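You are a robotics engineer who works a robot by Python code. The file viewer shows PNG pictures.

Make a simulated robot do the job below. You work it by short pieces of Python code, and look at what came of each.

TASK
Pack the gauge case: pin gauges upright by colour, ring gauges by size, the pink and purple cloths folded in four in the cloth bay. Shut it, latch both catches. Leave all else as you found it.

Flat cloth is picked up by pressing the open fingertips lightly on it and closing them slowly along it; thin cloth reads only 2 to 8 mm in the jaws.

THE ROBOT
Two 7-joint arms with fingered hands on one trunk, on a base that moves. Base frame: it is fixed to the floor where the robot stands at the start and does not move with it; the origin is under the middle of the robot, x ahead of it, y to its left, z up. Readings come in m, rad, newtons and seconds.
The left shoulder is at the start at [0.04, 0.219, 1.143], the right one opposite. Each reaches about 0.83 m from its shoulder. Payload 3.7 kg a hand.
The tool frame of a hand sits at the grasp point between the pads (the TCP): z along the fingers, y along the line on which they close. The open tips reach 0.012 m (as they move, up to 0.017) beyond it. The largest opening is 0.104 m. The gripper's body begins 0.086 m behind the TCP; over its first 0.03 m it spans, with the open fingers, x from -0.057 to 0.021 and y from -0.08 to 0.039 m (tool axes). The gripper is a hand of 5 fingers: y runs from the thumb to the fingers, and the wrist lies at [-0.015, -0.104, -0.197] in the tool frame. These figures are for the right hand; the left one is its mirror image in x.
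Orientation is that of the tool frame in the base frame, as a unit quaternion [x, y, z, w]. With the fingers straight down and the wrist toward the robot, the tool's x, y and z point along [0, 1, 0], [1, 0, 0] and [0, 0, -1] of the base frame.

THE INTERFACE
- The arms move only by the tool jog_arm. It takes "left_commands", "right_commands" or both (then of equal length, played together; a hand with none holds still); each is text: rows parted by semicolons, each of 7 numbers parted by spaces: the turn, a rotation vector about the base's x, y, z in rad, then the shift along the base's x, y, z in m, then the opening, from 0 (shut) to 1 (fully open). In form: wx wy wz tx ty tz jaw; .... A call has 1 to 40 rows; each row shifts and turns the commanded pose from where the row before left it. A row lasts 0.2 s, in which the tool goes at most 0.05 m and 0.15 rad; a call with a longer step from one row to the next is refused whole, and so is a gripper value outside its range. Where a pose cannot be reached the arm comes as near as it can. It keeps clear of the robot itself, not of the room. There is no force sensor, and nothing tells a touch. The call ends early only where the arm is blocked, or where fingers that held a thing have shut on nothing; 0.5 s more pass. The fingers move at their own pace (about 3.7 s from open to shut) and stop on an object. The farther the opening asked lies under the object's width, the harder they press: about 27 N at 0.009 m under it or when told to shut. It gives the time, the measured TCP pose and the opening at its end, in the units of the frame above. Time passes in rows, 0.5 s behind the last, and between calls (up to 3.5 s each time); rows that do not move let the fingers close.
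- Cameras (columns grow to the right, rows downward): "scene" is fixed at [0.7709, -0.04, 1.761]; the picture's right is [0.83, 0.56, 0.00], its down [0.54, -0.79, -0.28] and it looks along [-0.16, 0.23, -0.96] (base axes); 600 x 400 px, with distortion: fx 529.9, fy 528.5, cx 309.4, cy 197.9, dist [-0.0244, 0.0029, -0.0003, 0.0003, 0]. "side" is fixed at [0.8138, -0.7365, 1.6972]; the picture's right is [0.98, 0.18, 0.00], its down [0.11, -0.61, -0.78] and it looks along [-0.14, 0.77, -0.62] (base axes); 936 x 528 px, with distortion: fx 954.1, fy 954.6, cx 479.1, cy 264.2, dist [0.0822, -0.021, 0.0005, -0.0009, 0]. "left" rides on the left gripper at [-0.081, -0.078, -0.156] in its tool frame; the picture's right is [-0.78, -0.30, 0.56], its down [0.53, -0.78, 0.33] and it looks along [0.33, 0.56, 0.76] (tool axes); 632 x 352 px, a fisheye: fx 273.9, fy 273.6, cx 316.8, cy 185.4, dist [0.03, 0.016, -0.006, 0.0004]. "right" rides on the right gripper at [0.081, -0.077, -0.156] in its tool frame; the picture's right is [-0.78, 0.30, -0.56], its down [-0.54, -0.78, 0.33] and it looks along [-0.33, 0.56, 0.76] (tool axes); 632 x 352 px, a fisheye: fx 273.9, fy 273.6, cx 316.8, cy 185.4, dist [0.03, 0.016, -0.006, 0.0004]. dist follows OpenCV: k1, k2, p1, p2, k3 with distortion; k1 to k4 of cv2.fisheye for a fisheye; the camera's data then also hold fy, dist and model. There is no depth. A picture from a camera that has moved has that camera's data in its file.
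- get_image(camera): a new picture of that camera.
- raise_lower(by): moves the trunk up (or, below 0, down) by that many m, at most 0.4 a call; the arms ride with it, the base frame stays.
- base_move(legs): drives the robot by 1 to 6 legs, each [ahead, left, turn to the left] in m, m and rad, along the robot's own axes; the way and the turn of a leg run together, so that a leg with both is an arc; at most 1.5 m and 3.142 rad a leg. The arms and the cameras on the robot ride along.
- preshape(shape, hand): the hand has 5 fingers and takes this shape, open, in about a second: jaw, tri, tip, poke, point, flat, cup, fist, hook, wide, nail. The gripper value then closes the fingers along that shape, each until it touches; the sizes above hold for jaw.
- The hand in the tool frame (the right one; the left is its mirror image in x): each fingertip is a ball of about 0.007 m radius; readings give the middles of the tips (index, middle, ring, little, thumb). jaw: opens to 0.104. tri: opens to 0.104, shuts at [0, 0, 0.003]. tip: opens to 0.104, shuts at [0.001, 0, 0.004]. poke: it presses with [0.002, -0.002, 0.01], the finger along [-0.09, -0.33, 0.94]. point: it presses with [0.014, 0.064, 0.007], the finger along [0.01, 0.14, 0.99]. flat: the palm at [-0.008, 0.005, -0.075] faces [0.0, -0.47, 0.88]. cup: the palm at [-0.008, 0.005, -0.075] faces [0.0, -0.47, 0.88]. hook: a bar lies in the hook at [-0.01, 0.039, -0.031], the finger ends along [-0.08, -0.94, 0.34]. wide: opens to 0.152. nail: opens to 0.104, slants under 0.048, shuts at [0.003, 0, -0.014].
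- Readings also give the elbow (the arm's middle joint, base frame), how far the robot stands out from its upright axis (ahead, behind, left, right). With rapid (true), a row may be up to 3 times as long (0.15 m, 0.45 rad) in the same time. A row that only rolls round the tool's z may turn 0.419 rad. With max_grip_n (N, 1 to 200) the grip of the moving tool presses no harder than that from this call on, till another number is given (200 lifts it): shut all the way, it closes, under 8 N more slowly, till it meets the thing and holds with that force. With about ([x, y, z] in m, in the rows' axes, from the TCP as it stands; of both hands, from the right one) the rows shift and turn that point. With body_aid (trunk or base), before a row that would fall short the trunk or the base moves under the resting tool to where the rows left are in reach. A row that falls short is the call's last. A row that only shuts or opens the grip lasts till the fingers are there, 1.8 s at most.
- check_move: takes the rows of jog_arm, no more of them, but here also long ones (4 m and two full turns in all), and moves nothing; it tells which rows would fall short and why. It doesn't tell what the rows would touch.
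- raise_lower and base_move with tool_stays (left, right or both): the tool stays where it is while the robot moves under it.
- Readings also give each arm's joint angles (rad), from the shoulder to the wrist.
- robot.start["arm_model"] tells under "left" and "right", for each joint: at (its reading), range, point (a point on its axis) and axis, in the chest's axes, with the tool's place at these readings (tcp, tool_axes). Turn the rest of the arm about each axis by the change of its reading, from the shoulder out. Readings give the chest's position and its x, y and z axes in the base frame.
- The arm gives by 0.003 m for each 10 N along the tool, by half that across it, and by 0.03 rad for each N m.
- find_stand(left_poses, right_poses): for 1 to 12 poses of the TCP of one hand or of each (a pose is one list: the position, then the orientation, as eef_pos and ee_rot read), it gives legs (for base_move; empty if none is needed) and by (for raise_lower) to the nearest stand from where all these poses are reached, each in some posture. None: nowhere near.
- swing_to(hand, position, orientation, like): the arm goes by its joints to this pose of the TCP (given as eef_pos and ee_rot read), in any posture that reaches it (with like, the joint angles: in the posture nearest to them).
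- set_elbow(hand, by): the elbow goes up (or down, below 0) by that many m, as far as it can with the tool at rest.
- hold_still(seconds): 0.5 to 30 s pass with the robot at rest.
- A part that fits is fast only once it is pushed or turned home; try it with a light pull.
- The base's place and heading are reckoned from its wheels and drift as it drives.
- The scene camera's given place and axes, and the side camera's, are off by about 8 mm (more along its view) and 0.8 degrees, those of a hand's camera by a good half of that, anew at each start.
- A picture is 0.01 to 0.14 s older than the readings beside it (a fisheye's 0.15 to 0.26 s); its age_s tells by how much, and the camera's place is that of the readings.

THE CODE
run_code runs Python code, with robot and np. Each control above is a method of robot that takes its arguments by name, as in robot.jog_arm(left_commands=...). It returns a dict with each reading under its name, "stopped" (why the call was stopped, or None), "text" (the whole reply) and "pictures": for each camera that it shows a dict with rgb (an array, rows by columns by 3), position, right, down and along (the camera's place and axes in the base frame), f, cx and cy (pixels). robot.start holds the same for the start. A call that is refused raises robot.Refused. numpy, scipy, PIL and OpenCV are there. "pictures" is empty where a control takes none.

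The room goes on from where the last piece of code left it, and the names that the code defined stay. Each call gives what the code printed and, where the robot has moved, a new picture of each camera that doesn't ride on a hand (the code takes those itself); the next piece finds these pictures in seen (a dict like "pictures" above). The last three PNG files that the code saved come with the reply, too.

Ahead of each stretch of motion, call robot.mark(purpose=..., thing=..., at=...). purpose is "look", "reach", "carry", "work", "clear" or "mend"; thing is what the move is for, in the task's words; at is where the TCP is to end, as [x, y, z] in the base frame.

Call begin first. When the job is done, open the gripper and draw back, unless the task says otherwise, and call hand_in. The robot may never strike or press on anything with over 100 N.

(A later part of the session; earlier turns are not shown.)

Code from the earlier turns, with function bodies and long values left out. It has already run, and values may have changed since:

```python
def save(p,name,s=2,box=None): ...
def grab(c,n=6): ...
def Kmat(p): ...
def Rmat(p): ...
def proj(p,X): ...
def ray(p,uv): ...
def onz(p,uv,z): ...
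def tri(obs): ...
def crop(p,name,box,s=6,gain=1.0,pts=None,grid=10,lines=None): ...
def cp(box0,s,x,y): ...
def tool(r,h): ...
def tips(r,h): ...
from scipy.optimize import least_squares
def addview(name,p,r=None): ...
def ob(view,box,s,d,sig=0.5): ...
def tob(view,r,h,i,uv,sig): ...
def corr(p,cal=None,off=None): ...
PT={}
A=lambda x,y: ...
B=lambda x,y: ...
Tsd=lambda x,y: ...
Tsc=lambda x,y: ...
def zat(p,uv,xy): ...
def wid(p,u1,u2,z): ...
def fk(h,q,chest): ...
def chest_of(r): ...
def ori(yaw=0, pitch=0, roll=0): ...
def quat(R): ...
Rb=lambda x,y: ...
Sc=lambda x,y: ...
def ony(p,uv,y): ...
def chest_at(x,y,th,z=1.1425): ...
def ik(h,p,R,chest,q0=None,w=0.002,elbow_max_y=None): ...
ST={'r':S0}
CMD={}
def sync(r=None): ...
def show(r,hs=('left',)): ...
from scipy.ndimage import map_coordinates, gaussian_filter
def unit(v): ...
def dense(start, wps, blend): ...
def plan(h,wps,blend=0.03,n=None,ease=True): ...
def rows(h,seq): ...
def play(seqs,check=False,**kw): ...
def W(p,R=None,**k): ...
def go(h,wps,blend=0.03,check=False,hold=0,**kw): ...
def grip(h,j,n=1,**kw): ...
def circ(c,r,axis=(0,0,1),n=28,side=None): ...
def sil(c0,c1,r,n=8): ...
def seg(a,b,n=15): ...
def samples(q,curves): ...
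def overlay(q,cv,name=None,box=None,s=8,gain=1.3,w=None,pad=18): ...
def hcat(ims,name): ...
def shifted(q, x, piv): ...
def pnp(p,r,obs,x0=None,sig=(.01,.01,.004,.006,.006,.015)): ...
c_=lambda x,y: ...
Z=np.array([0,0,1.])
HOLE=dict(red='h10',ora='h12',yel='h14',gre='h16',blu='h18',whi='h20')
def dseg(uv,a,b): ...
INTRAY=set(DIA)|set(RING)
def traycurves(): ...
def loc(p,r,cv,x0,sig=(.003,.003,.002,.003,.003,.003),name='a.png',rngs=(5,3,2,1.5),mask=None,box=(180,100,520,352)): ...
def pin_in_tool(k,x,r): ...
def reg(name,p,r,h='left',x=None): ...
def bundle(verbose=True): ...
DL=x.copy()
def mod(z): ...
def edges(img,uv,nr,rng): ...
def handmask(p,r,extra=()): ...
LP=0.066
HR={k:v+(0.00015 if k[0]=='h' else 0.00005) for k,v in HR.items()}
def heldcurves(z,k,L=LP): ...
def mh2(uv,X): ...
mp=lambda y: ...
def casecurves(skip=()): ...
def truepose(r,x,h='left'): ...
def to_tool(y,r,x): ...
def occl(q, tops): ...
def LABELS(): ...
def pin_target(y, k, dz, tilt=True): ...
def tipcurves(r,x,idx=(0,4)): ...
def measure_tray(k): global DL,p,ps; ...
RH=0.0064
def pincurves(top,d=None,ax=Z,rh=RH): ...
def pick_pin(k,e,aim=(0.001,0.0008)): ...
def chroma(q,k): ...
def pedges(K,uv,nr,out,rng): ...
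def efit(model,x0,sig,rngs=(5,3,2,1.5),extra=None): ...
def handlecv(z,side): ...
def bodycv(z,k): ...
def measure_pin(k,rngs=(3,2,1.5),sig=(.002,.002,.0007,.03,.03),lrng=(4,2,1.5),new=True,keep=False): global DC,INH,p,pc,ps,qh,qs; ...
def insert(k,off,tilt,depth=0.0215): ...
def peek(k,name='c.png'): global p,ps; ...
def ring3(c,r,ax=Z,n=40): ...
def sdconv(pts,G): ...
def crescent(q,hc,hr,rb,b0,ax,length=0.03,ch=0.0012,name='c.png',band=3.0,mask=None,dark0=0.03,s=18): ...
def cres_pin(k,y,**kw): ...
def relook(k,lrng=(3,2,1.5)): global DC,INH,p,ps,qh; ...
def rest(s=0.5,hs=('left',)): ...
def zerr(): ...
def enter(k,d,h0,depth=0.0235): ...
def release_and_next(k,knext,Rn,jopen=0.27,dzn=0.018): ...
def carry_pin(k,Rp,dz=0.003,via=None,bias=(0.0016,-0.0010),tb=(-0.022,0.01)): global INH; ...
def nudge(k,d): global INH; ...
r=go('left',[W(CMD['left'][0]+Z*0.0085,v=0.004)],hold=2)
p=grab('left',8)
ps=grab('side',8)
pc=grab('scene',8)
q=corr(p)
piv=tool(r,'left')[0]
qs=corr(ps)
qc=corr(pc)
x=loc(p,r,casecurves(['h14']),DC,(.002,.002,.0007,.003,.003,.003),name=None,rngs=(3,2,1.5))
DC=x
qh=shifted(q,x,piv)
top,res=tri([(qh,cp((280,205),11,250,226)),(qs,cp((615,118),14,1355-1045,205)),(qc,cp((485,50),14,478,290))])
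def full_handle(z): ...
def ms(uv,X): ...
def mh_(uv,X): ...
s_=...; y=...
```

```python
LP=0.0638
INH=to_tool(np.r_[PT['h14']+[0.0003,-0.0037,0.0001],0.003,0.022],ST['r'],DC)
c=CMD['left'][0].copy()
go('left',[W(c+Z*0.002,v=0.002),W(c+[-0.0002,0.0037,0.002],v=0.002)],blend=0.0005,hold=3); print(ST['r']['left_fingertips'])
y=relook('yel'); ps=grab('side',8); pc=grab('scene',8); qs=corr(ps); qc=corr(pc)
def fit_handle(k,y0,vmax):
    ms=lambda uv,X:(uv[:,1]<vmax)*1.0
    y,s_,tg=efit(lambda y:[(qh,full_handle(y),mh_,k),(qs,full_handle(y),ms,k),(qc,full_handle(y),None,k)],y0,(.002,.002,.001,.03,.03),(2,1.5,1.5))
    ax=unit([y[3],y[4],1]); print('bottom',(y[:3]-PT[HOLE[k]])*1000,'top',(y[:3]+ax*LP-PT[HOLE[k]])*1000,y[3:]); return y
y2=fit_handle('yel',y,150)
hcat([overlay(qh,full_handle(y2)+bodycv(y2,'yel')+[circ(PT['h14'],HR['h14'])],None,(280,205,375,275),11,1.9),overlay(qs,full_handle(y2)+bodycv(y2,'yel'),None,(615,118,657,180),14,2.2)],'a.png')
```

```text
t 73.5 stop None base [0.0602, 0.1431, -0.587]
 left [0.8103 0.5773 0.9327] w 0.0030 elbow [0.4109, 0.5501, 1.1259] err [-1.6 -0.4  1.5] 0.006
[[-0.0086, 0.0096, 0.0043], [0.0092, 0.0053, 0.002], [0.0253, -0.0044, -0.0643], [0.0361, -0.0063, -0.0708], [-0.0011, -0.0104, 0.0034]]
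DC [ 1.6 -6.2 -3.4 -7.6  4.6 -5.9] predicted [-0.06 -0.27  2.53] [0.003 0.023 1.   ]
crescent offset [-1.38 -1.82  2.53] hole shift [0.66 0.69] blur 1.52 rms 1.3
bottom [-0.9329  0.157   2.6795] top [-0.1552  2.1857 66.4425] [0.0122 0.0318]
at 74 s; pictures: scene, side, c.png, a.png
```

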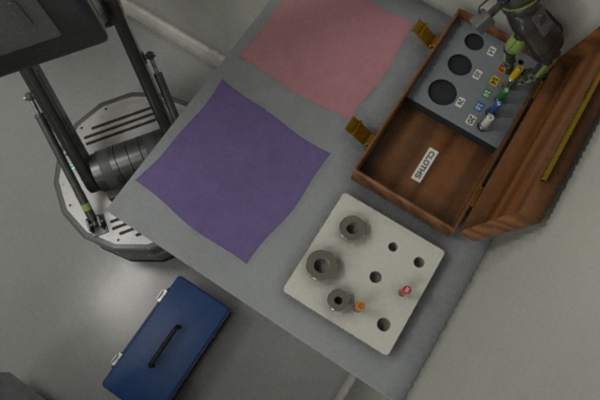

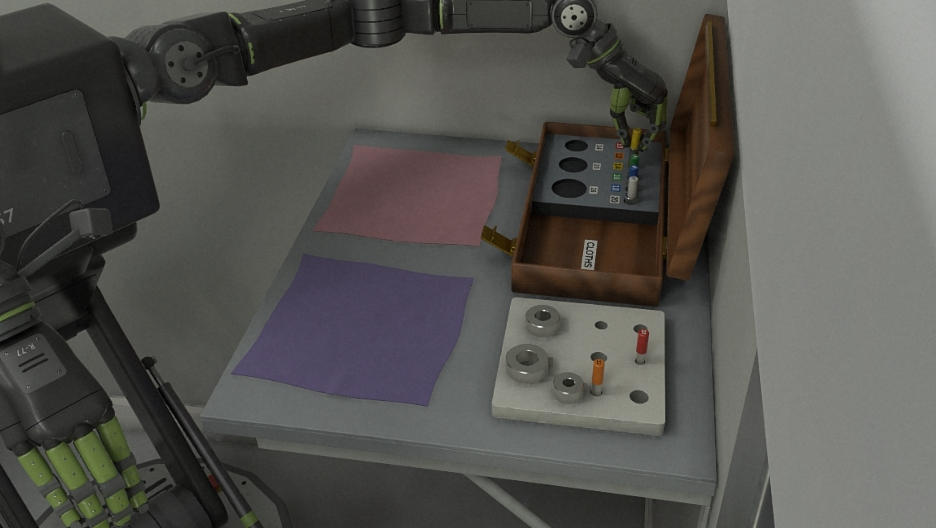

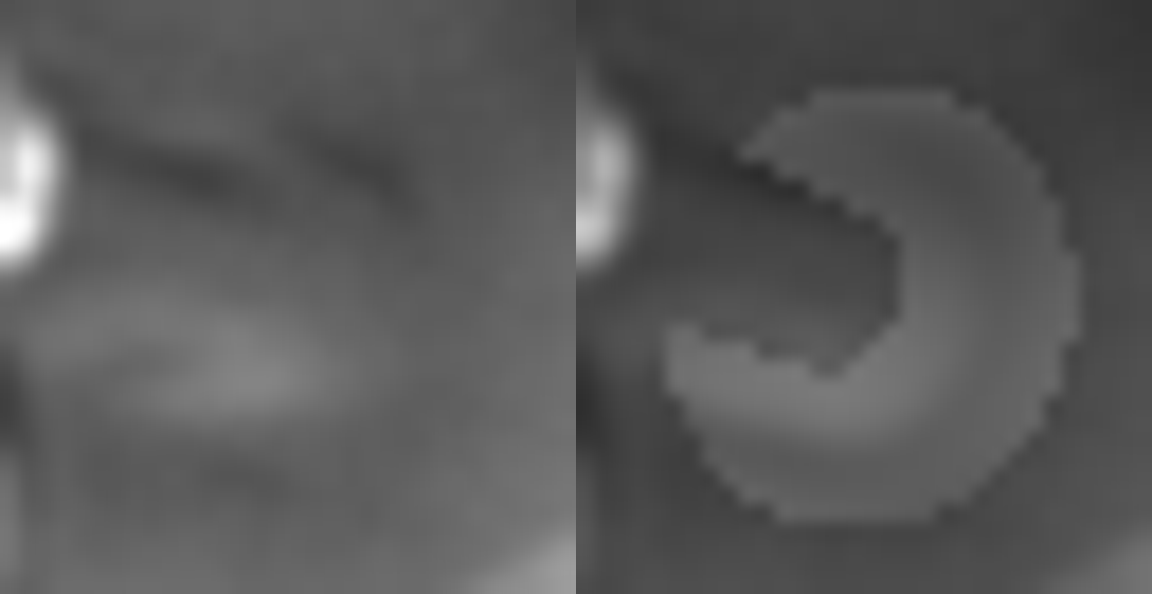

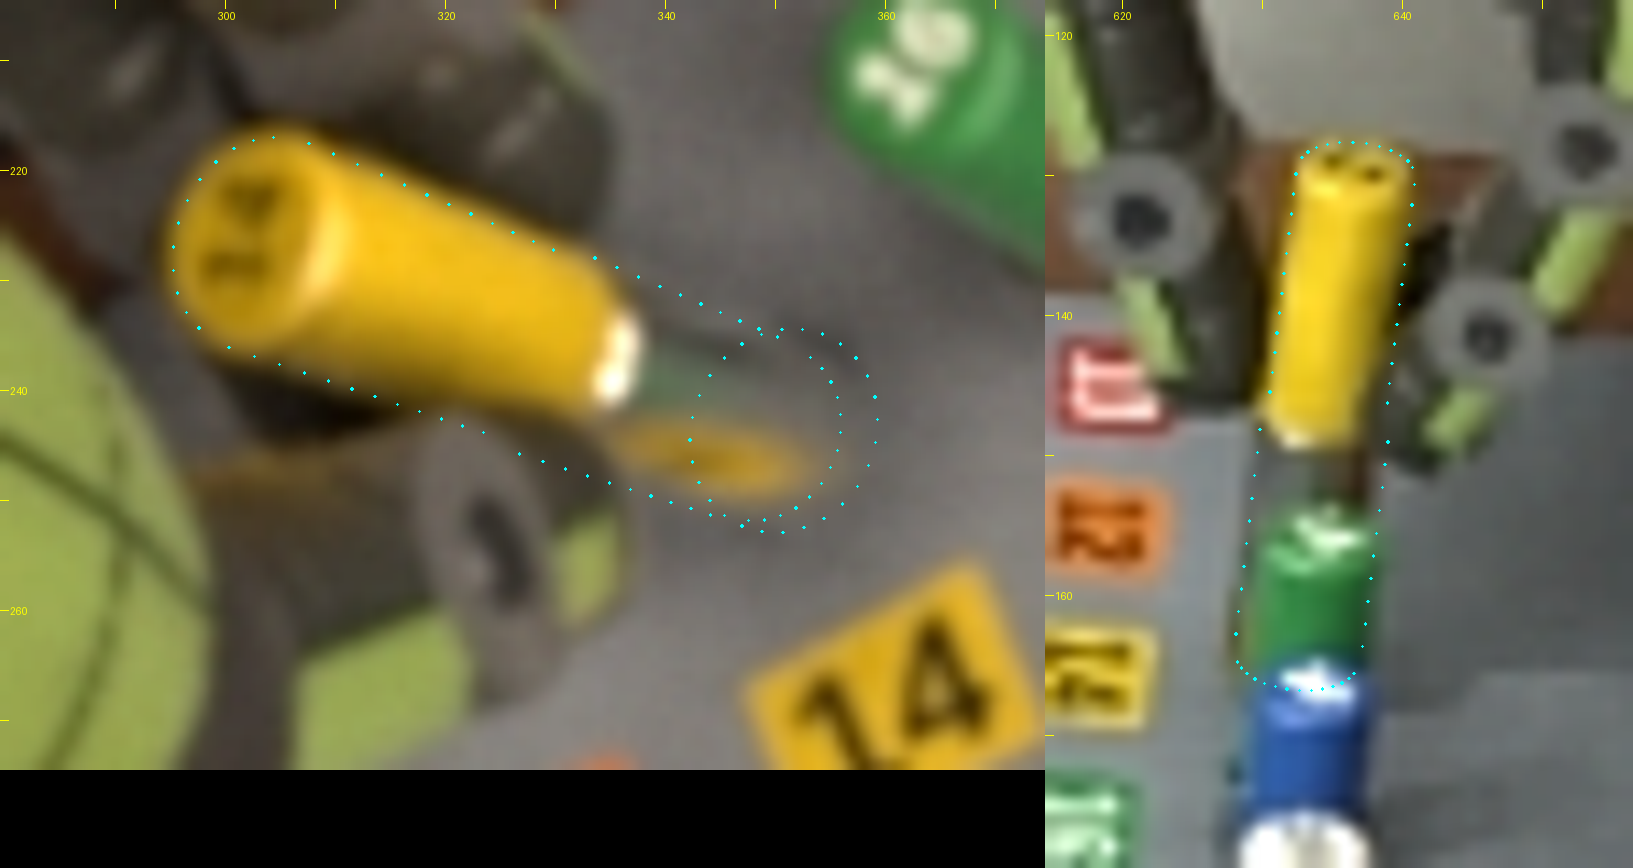

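```python
INH=to_tool(np.r_[PT['h14']+[-0.0013,-0.001,0.0025],0.015,0.04],ST['r'],DC)
y=nudge('yel',(1.4,1.1,-0.5)); ps=grab('side',8); pc=grab('scene',8); qs=corr(ps); qc=corr(pc)
y2=fit_handle('yel',y,150)
hcat([crop(qh,None,(325,222,370,265),20,2.2),crop(qs,None,(620,140,648,180),22,2.4,pts=samples(qs,bodycv(np.r_[PT['h14']+Z*0.002,y2[3:]],'yel'))[0][::2])],'a.png')
```

```text
t 74.6 stop None base [0.0602, 0.1431, -0.587]
 left [0.8118 0.5787 0.9314] w 0.0030 elbow [0.4129, 0.5481, 1.1208] err [-1.5 -0.1  0.7] 0.006
DC [ 1.8 -6.2 -3.3 -8.1  5.  -5.8] predicted [0.34 0.35 1.27] [0.015 0.04  0.999]
crescent offset [-0.55 -0.3   1.27] hole shift [0.54 0.18] blur 1.05 rms 1.27
bottom [0.1375 0.9723 1.396 ] top [ 1.4127  3.5825 65.1299] [0.02  0.041]
at 75 s; pictures: scene, side, c.png, a.png
```

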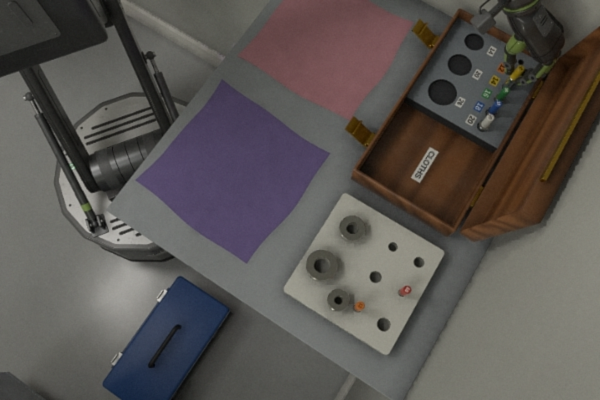

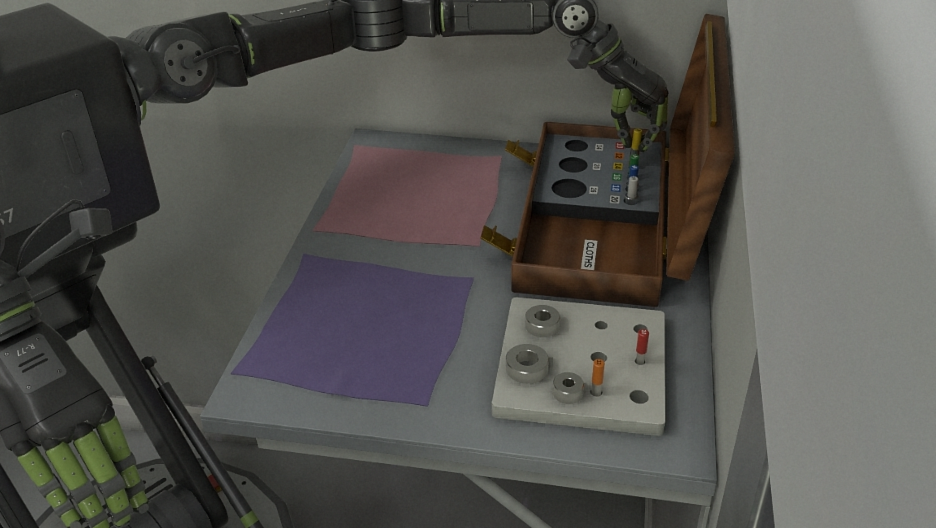

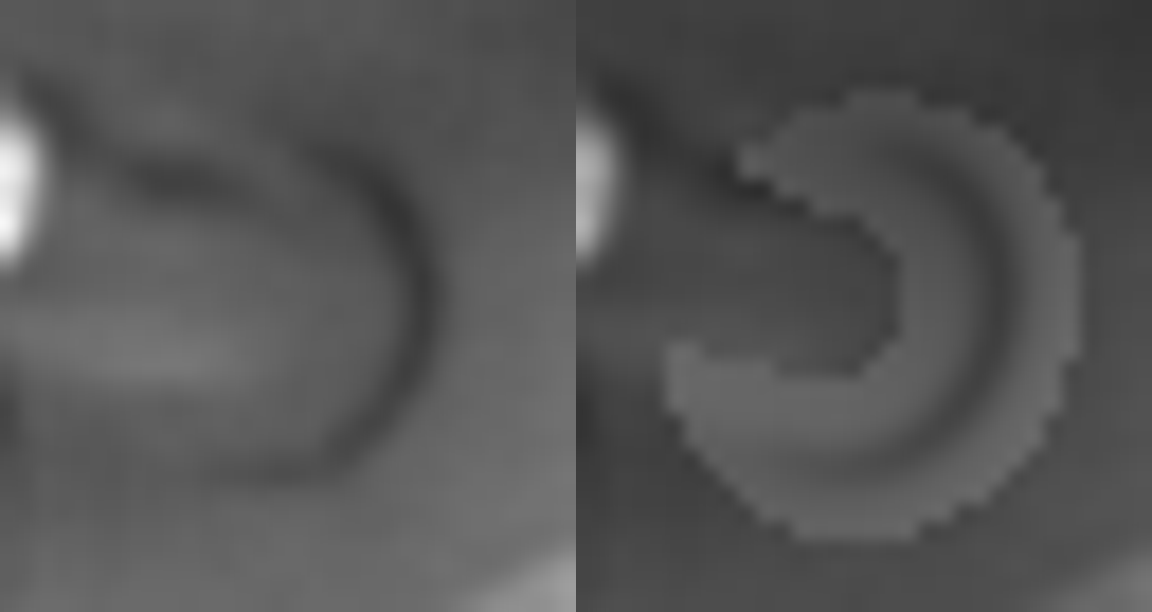

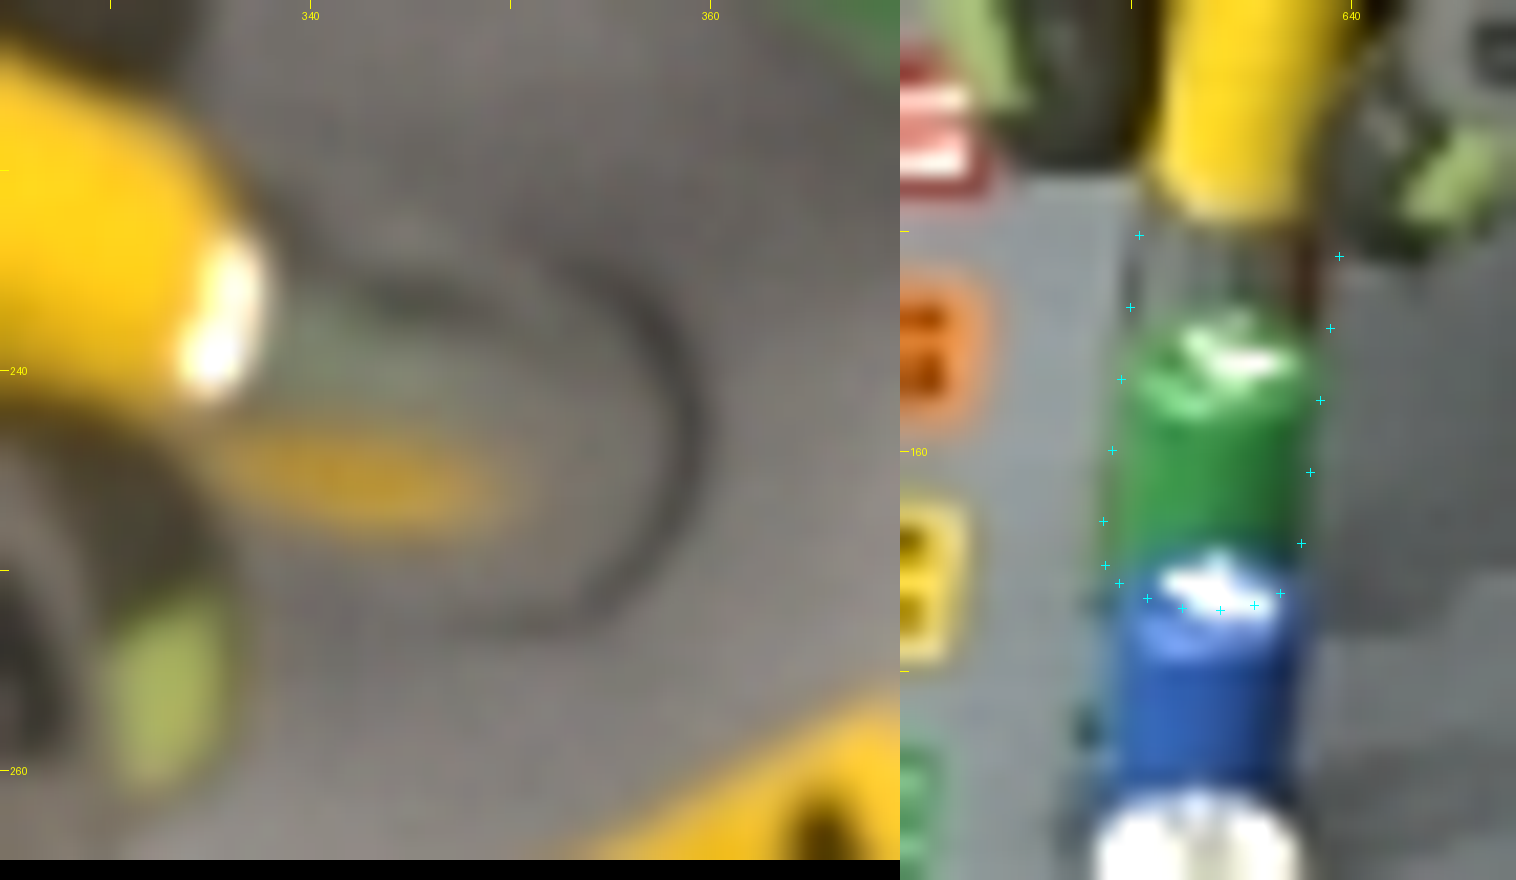

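```python
def slip(pa,pb,k,box=(290,212,325,246)):
    a=chroma(pa,k)[box[1]:box[3],box[0]:box[2]]; B_=chroma(pb,k)
    yy,xx=np.mgrid[box[1]:box[3],box[0]:box[2]]
    f=lambda z:((map_coordinates(B_,[yy+z[1],xx+z[0]],order=3)*z[2]-a)/a.max()).ravel()
    return least_squares(f,[0.01,0.01,1]).x[:2]
def probe(k,d,dz):
    global p
    pa=p; z0=zerr(); c=CMD['left'][0].copy(); d=np.r_[d,0]/1000
    go('left',[W(c+d-Z*0.0003,v=0.001),W(c+d-Z*dz/1000,v=0.0015)],blend=0.0002,hold=1)
    peek(k); s=slip(pa,p,k); print('slip px',s,'dzerr',(zerr()-z0)*1000); return np.linalg.norm(s)<0.3 and zerr()-z0<0.0016
ok=probe('yel',[0.6,0.15],4.8); print(ok)
```

```text
t 76.2 stop None base [0.0602, 0.1431, -0.587]
 left [0.8127 0.5786 0.927 ] w 0.0039 elbow [0.4148, 0.5461, 1.1169] err [-1.2 -0.3  1.1] 0.006
slip px [-0.6747  0.1529] dzerr 0.40000000000006697
False
at 76 s; pictures: scene, side, c.png
```

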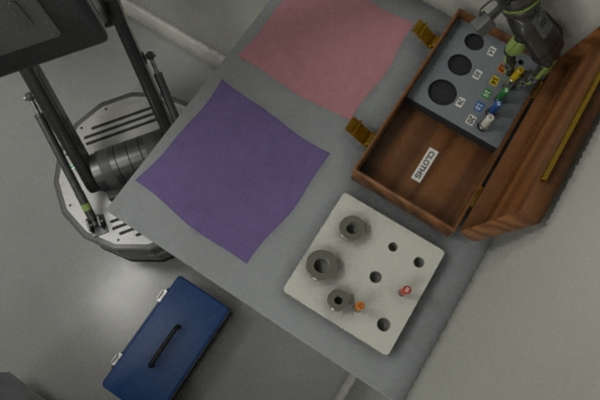

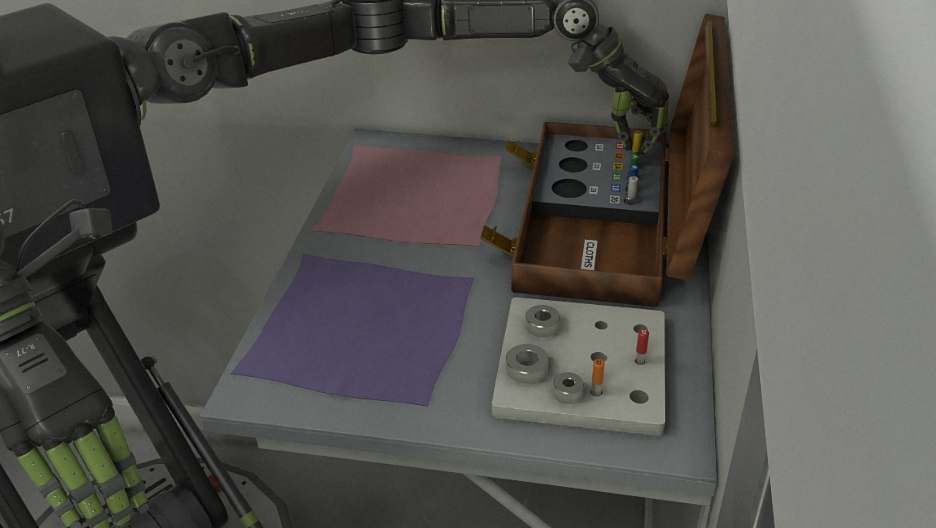

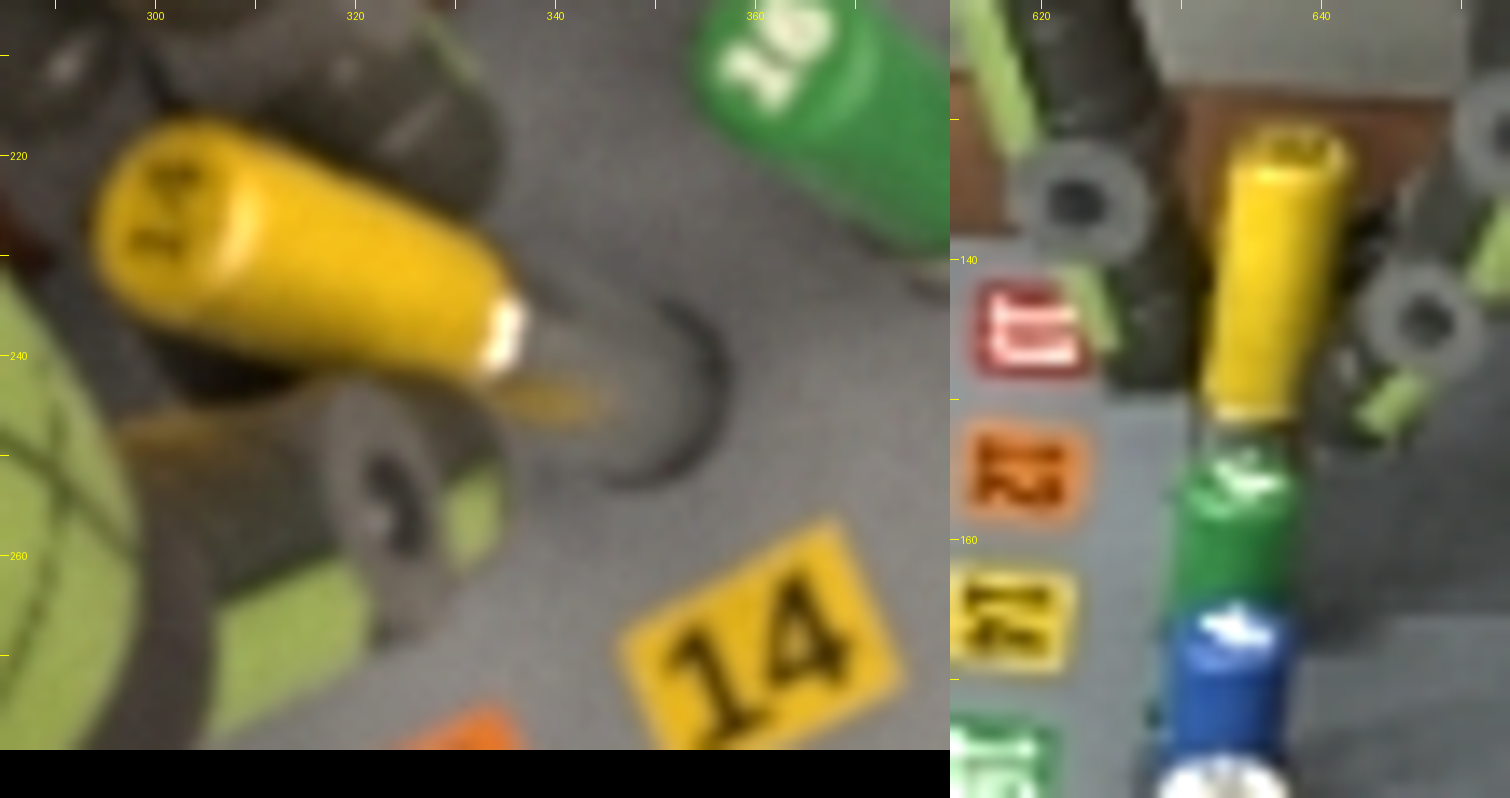

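```python
ok=probe('yel',[-0.5,-0.8],6); print(ok,ST['r']['left_fingertips'])
```

```text
t 77.7 stop None base [0.0602, 0.1431, -0.587]
 left [0.8115 0.5784 0.9212] w 0.0039 elbow [0.4128, 0.5479, 1.1222] err [-1.9  0.3  1.3] 0.007
slip px [-0.052   0.1238] dzerr 0.19999999999997797
True [[-0.0097, 0.0104, 0.0037], [0.0088, 0.0043, 0.0025], [0.0273, -0.0041, -0.0648], [0.0369, -0.005, -0.0706], [-0.0004, -0.0107, 0.0034]]
at 78 s; pictures: scene, side, c.png
```

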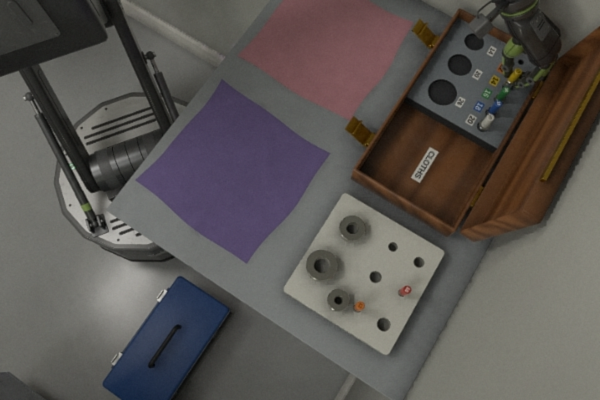

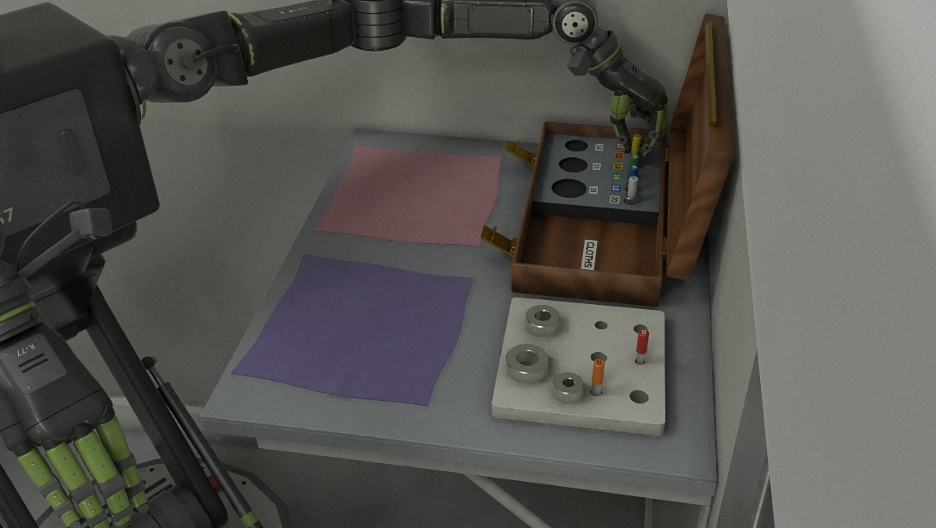

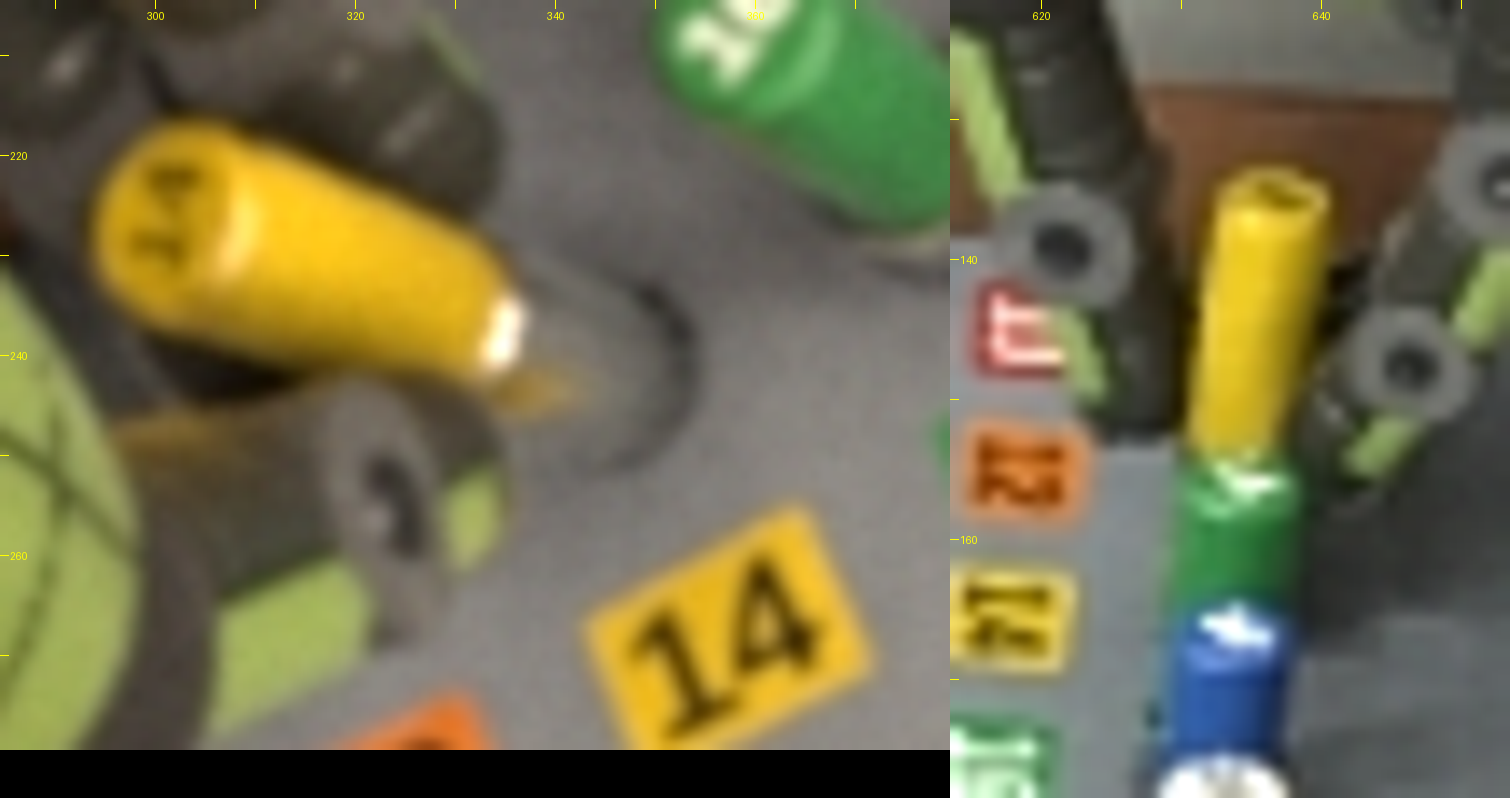

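```python
robot.mark(purpose='carry',thing='yellow pin gauge',at=(CMD['left'][0]-Z*0.011).tolist())
go('left',[W(CMD['left'][0]+[-0.0003,-0.0012,-0.0115],v=0.004)])
assert zerr()<0.0035
release_and_next('yel','ora',ori(-20,0,15)); e=measure_tray('ora')
qs=corr(ps); qc=corr(grab('scene',6))
for k in ['whi','blu','gre','yel']:
    xx,s_,_=efit(lambda z:[(qs,pincurves(z)[1:],None),(qc,pincurves(z),None)],PT[HOLE[k]]+Z*0.0415,[.0004,.0004,.003],(2,1.5)); print(k,'top',xx)
hcat([crop(qs,None,(605,135,665,210),10,1.8),crop(qc,None,(460,50,535,135),9,1.8)],'c.png')
```

```text
t 79.0 stop None base [0.0602, 0.1431, -0.587]
 left [0.8118 0.5772 0.9094] w 0.0039 elbow [0.4139, 0.5472, 1.1181] err [-1.3  0.3  1. ] 0.006
t 80.5 stop None base [0.0602, 0.1431, -0.587]
 left [0.8115 0.5773 0.9099] w 0.0281 elbow [0.4139, 0.5469, 1.119] err [-1.6  0.4  1.5] 0.006
t 84.8 stop None base [0.0602, 0.1431, -0.587]
 left [0.8007 0.0828 0.9422] w 0.0282 elbow [0.5161, 0.3039, 1.043] err [-1.6  0.2  1.4] 0.003
DL [-2.7 -5.5 -0.6 -3.4 -2.4 -2.6] sd [0.3  0.29 0.4  2.85 2.91 2.74] in tool [-4.5624  0.866  17.6399]
whi top [0.8153 0.4727 0.9248]
blu top [0.8145 0.5039 0.9231]
gre top [0.8139 0.5354 0.923 ]
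yel top [0.8134 0.5668 0.9244]
at 85 s; pictures: scene, side, a.png, c.png
```

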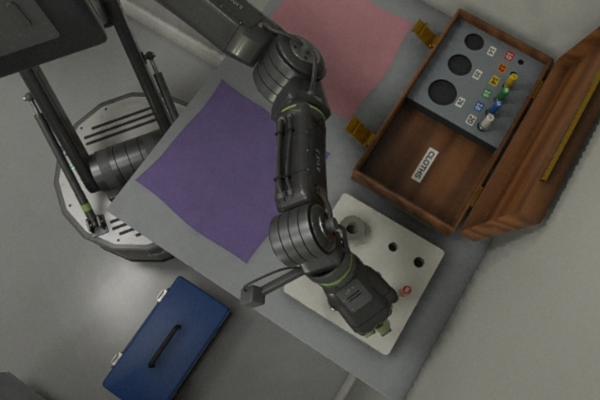

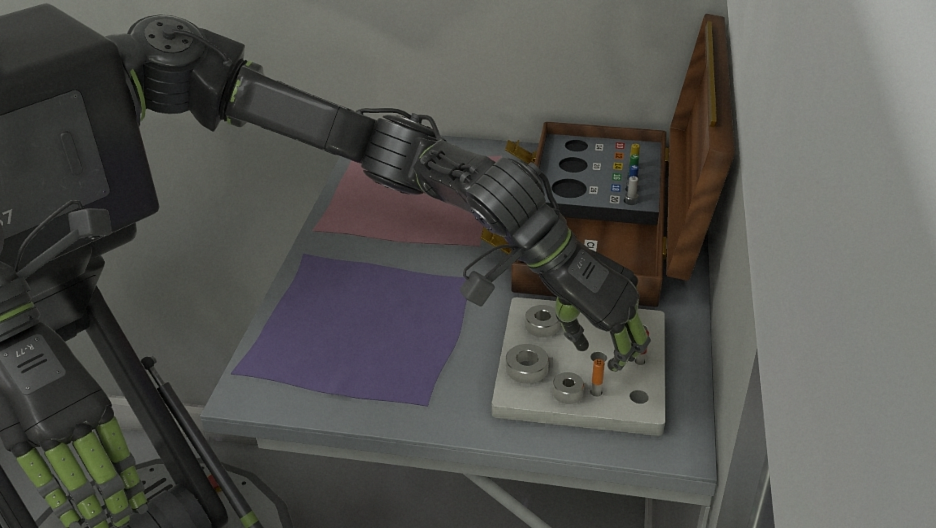

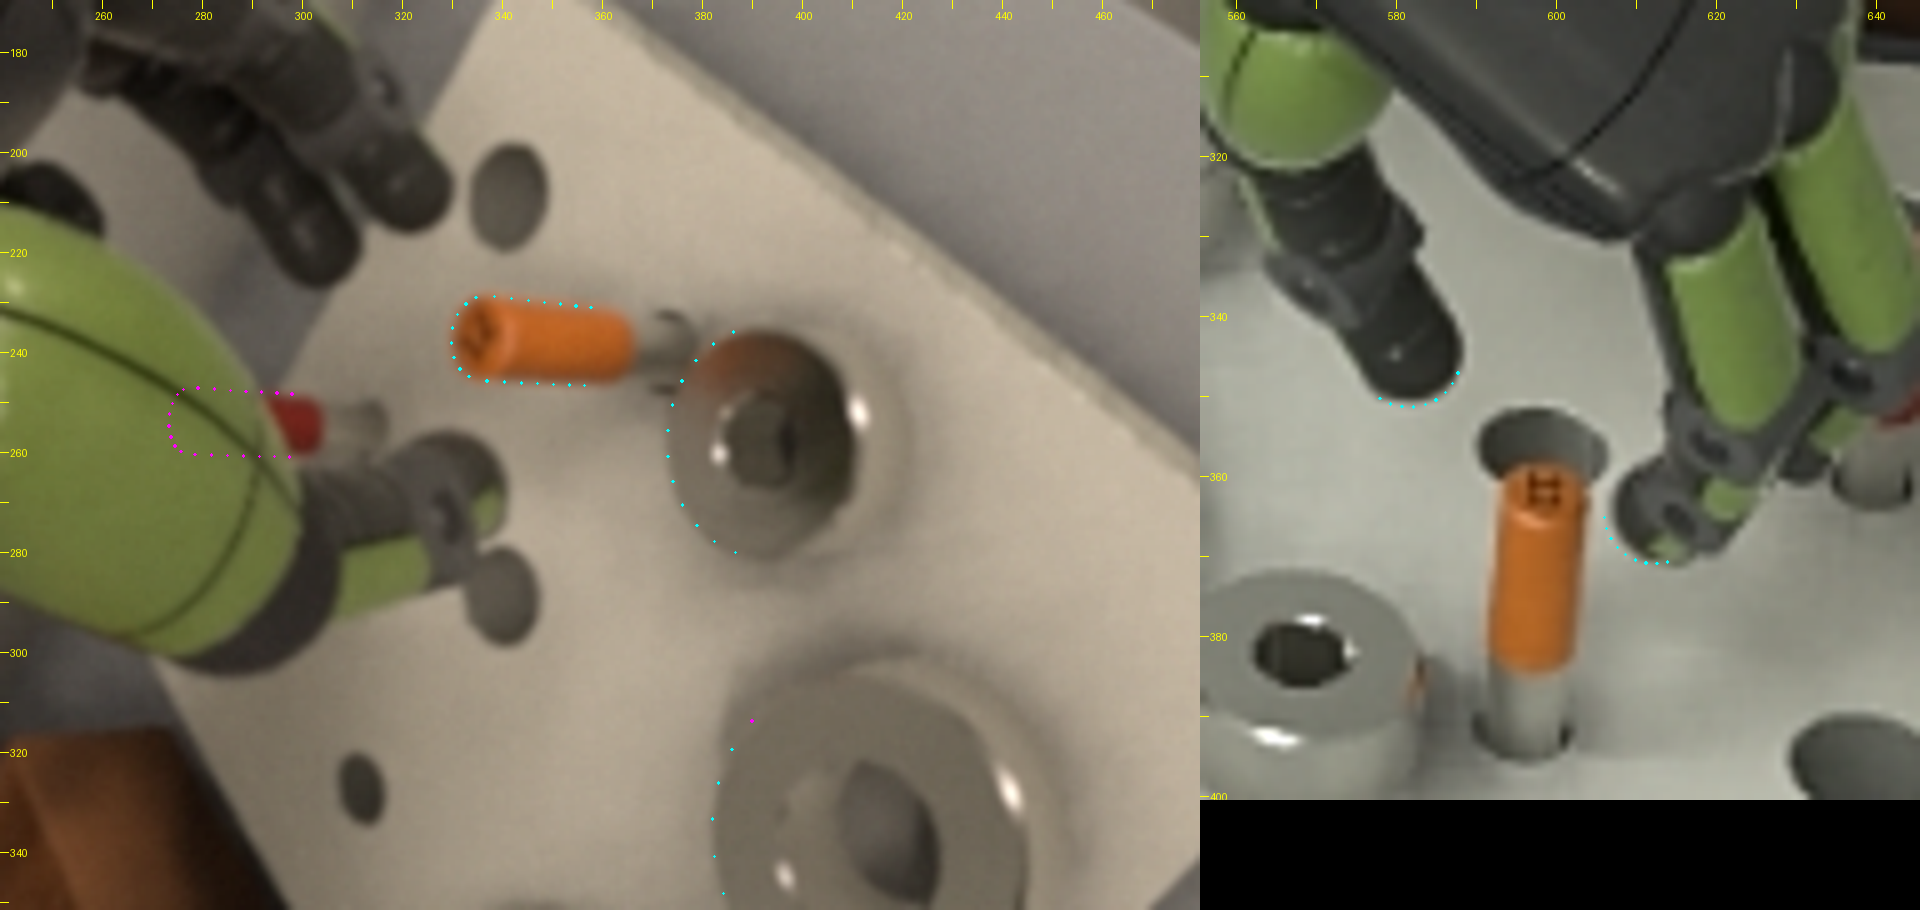

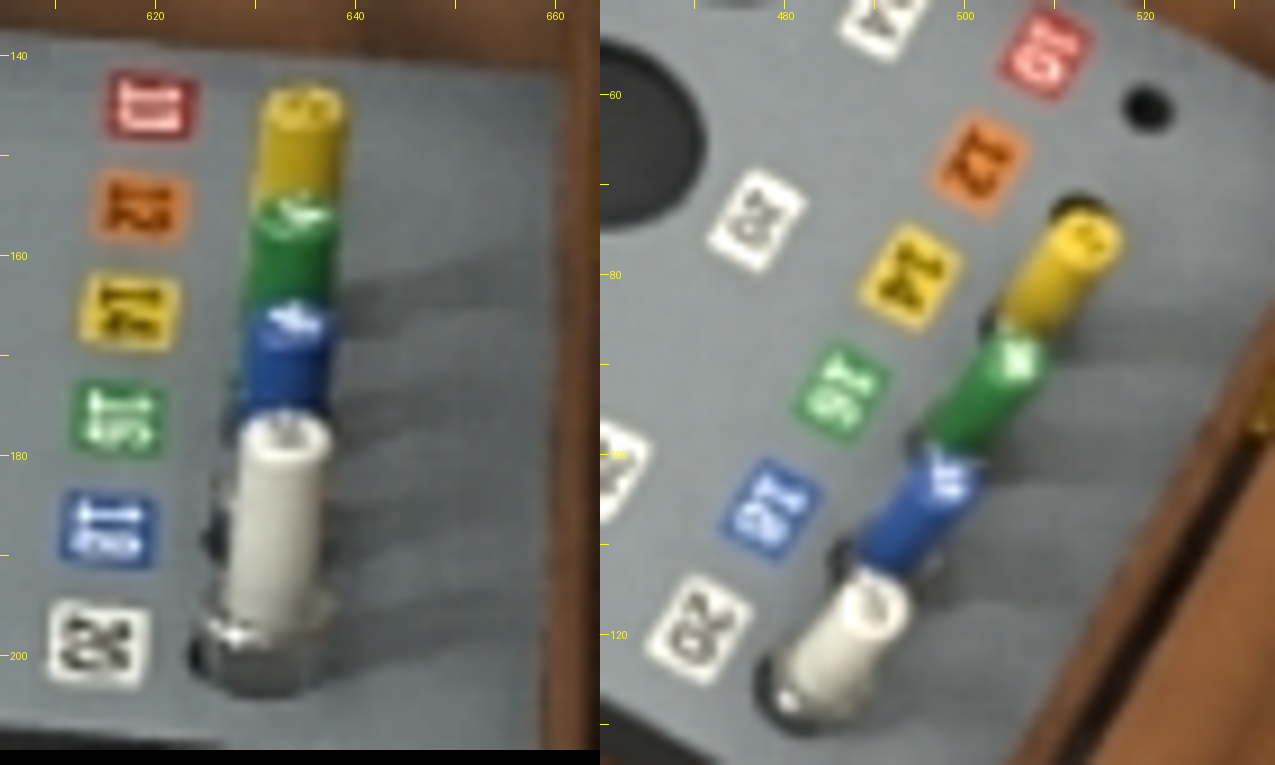

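```python
LP=0.065
def pick_pin2(k,aim=(0.0008,0.0008,0.003)):
    c=CMD['left'][0].copy(); P,R=truepose(ST['r'],DL); d=PT[k]-Z*0.012-(P+R@np.array(aim)); print('d',d)
    go('left',[W(c+[d[0],d[1],-0.008],v=0.01),W(c+d,v=0.01,j=0.22)],blend=0.004)
    r=grip('left',0.0,max_grip_n=10); print(r['left_fingertips']); INTRAY.discard(k); return r
pick_pin2('ora')
p=grab('left',4); ps=grab('side',4)
hcat([crop(corr(p),None,(280,190,400,290),8,1.4),crop(corr(ps),None,(560,330,640,410),9,1.4)],'a.png')
```

```text
d [-0.0004 -0.0013 -0.0275]
t 86.0 stop None base [0.0602, 0.1431, -0.587]
 left [0.8001 0.0817 0.9144] w 0.0230 elbow [0.5109, 0.3048, 1.03] err [-1.8  0.4  1.1] 0.003
t 87.5 stop None base [0.0602, 0.1431, -0.587]
 left [0.7999 0.0813 0.9142] w 0.0040 elbow [0.5109, 0.3048, 1.03] err [-2.   0.   0.9] 0.004
[[-0.0093, 0.0062, 0.0044], [0.0103, 0.0088, 0.0044], [0.0242, -0.0074, -0.0618], [0.0362, -0.0066, -0.067], [-0.0001, -0.0107, 0.0024]]
at 88 s; pictures: scene, side, a.png
```

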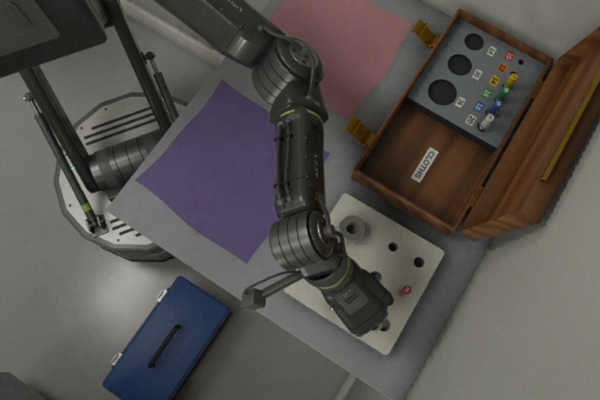

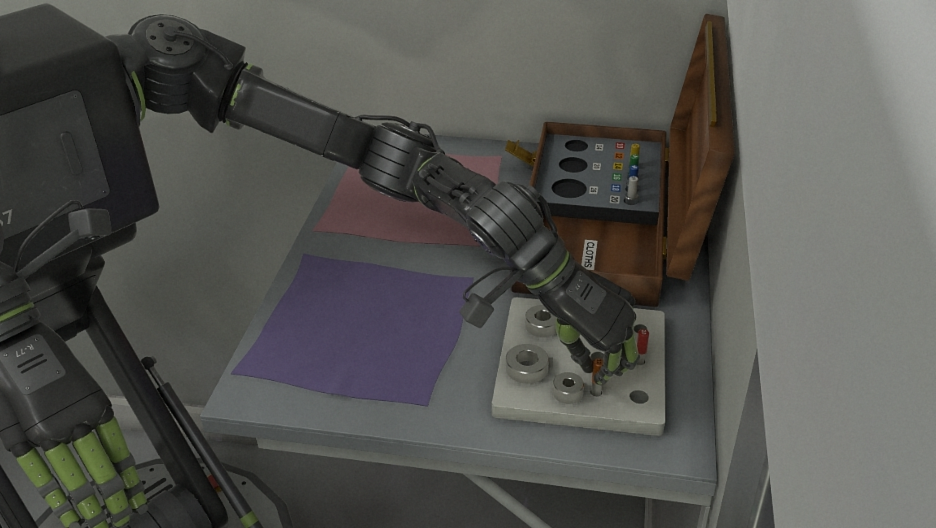

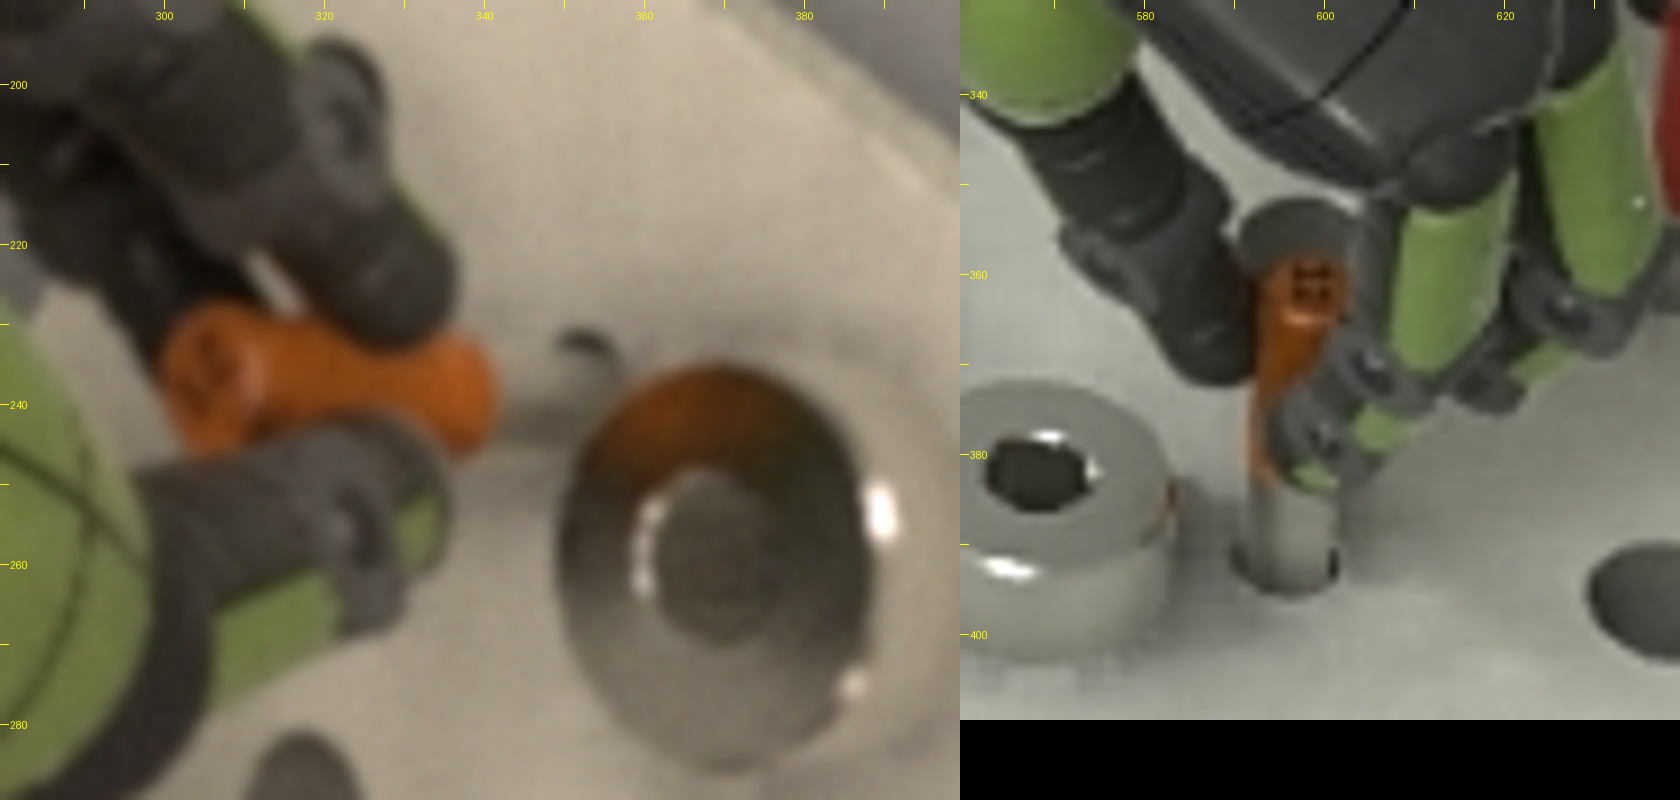

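```python
DC=np.array([0.0017,-0.006,-0.0034,-0.006,0.003,-0.005])
carry_pin('ora',ori(0,0,15),dz=0.005,bias=(0.0005,-0.0005),tb=(0,0)); print(ST['r']['left_fingertips'])
y=relook('ora'); INH=to_tool(y,ST['r'],DC)
y2=measure_pin('ora',sig=(.0004,.0004,.0005,.03,.03),rngs=(2,1.5))
overlay(qh,casecurves(),'a.png',(180,100,560,352),4,1.5)
```

```text
inh (array([-0.0119,  0.0005,  0.0541]), array([ 0.2569,  0.0028, -0.9664]))
t 93.1 stop None base [0.0602, 0.1431, -0.587]
 left [0.8102 0.6018 0.9485] w 0.0046 elbow [0.4101, 0.5511, 1.1368] err [-1.5  0.2  1.5] 0.006
[[-0.0093, 0.0062, 0.0044], [0.0084, 0.0093, 0.0046], [0.0256, -0.0046, -0.0649], [0.0374, -0.0054, -0.0714], [0.0007, -0.0112, 0.0035]]
DC [ 1.9 -5.8 -3.8 -9.3  4.3 -4.3] predicted [-0.46 -0.26  4.85] [0.007 0.005 1.   ]
crescent offset [-1.95  3.35  4.85] hole shift [0.21 0.18] blur 0.87 rms 0.59
DC [  2.   -5.6  -4.  -11.4   6.1  -4. ] 
offset [-1.65  3.17  4.64] tilt [ 0.018 -0.001] sd [ 0.27  0.27  0.36  7.06 15.03] inh (array([-0.0086, -0.0007,  0.055 ]), array([ 0.2483,  0.0119, -0.9686])) at grip [ 0.0048 -0.0001  0.0027]
at 93 s; pictures: scene, side, c.png, b.png, a.png
```

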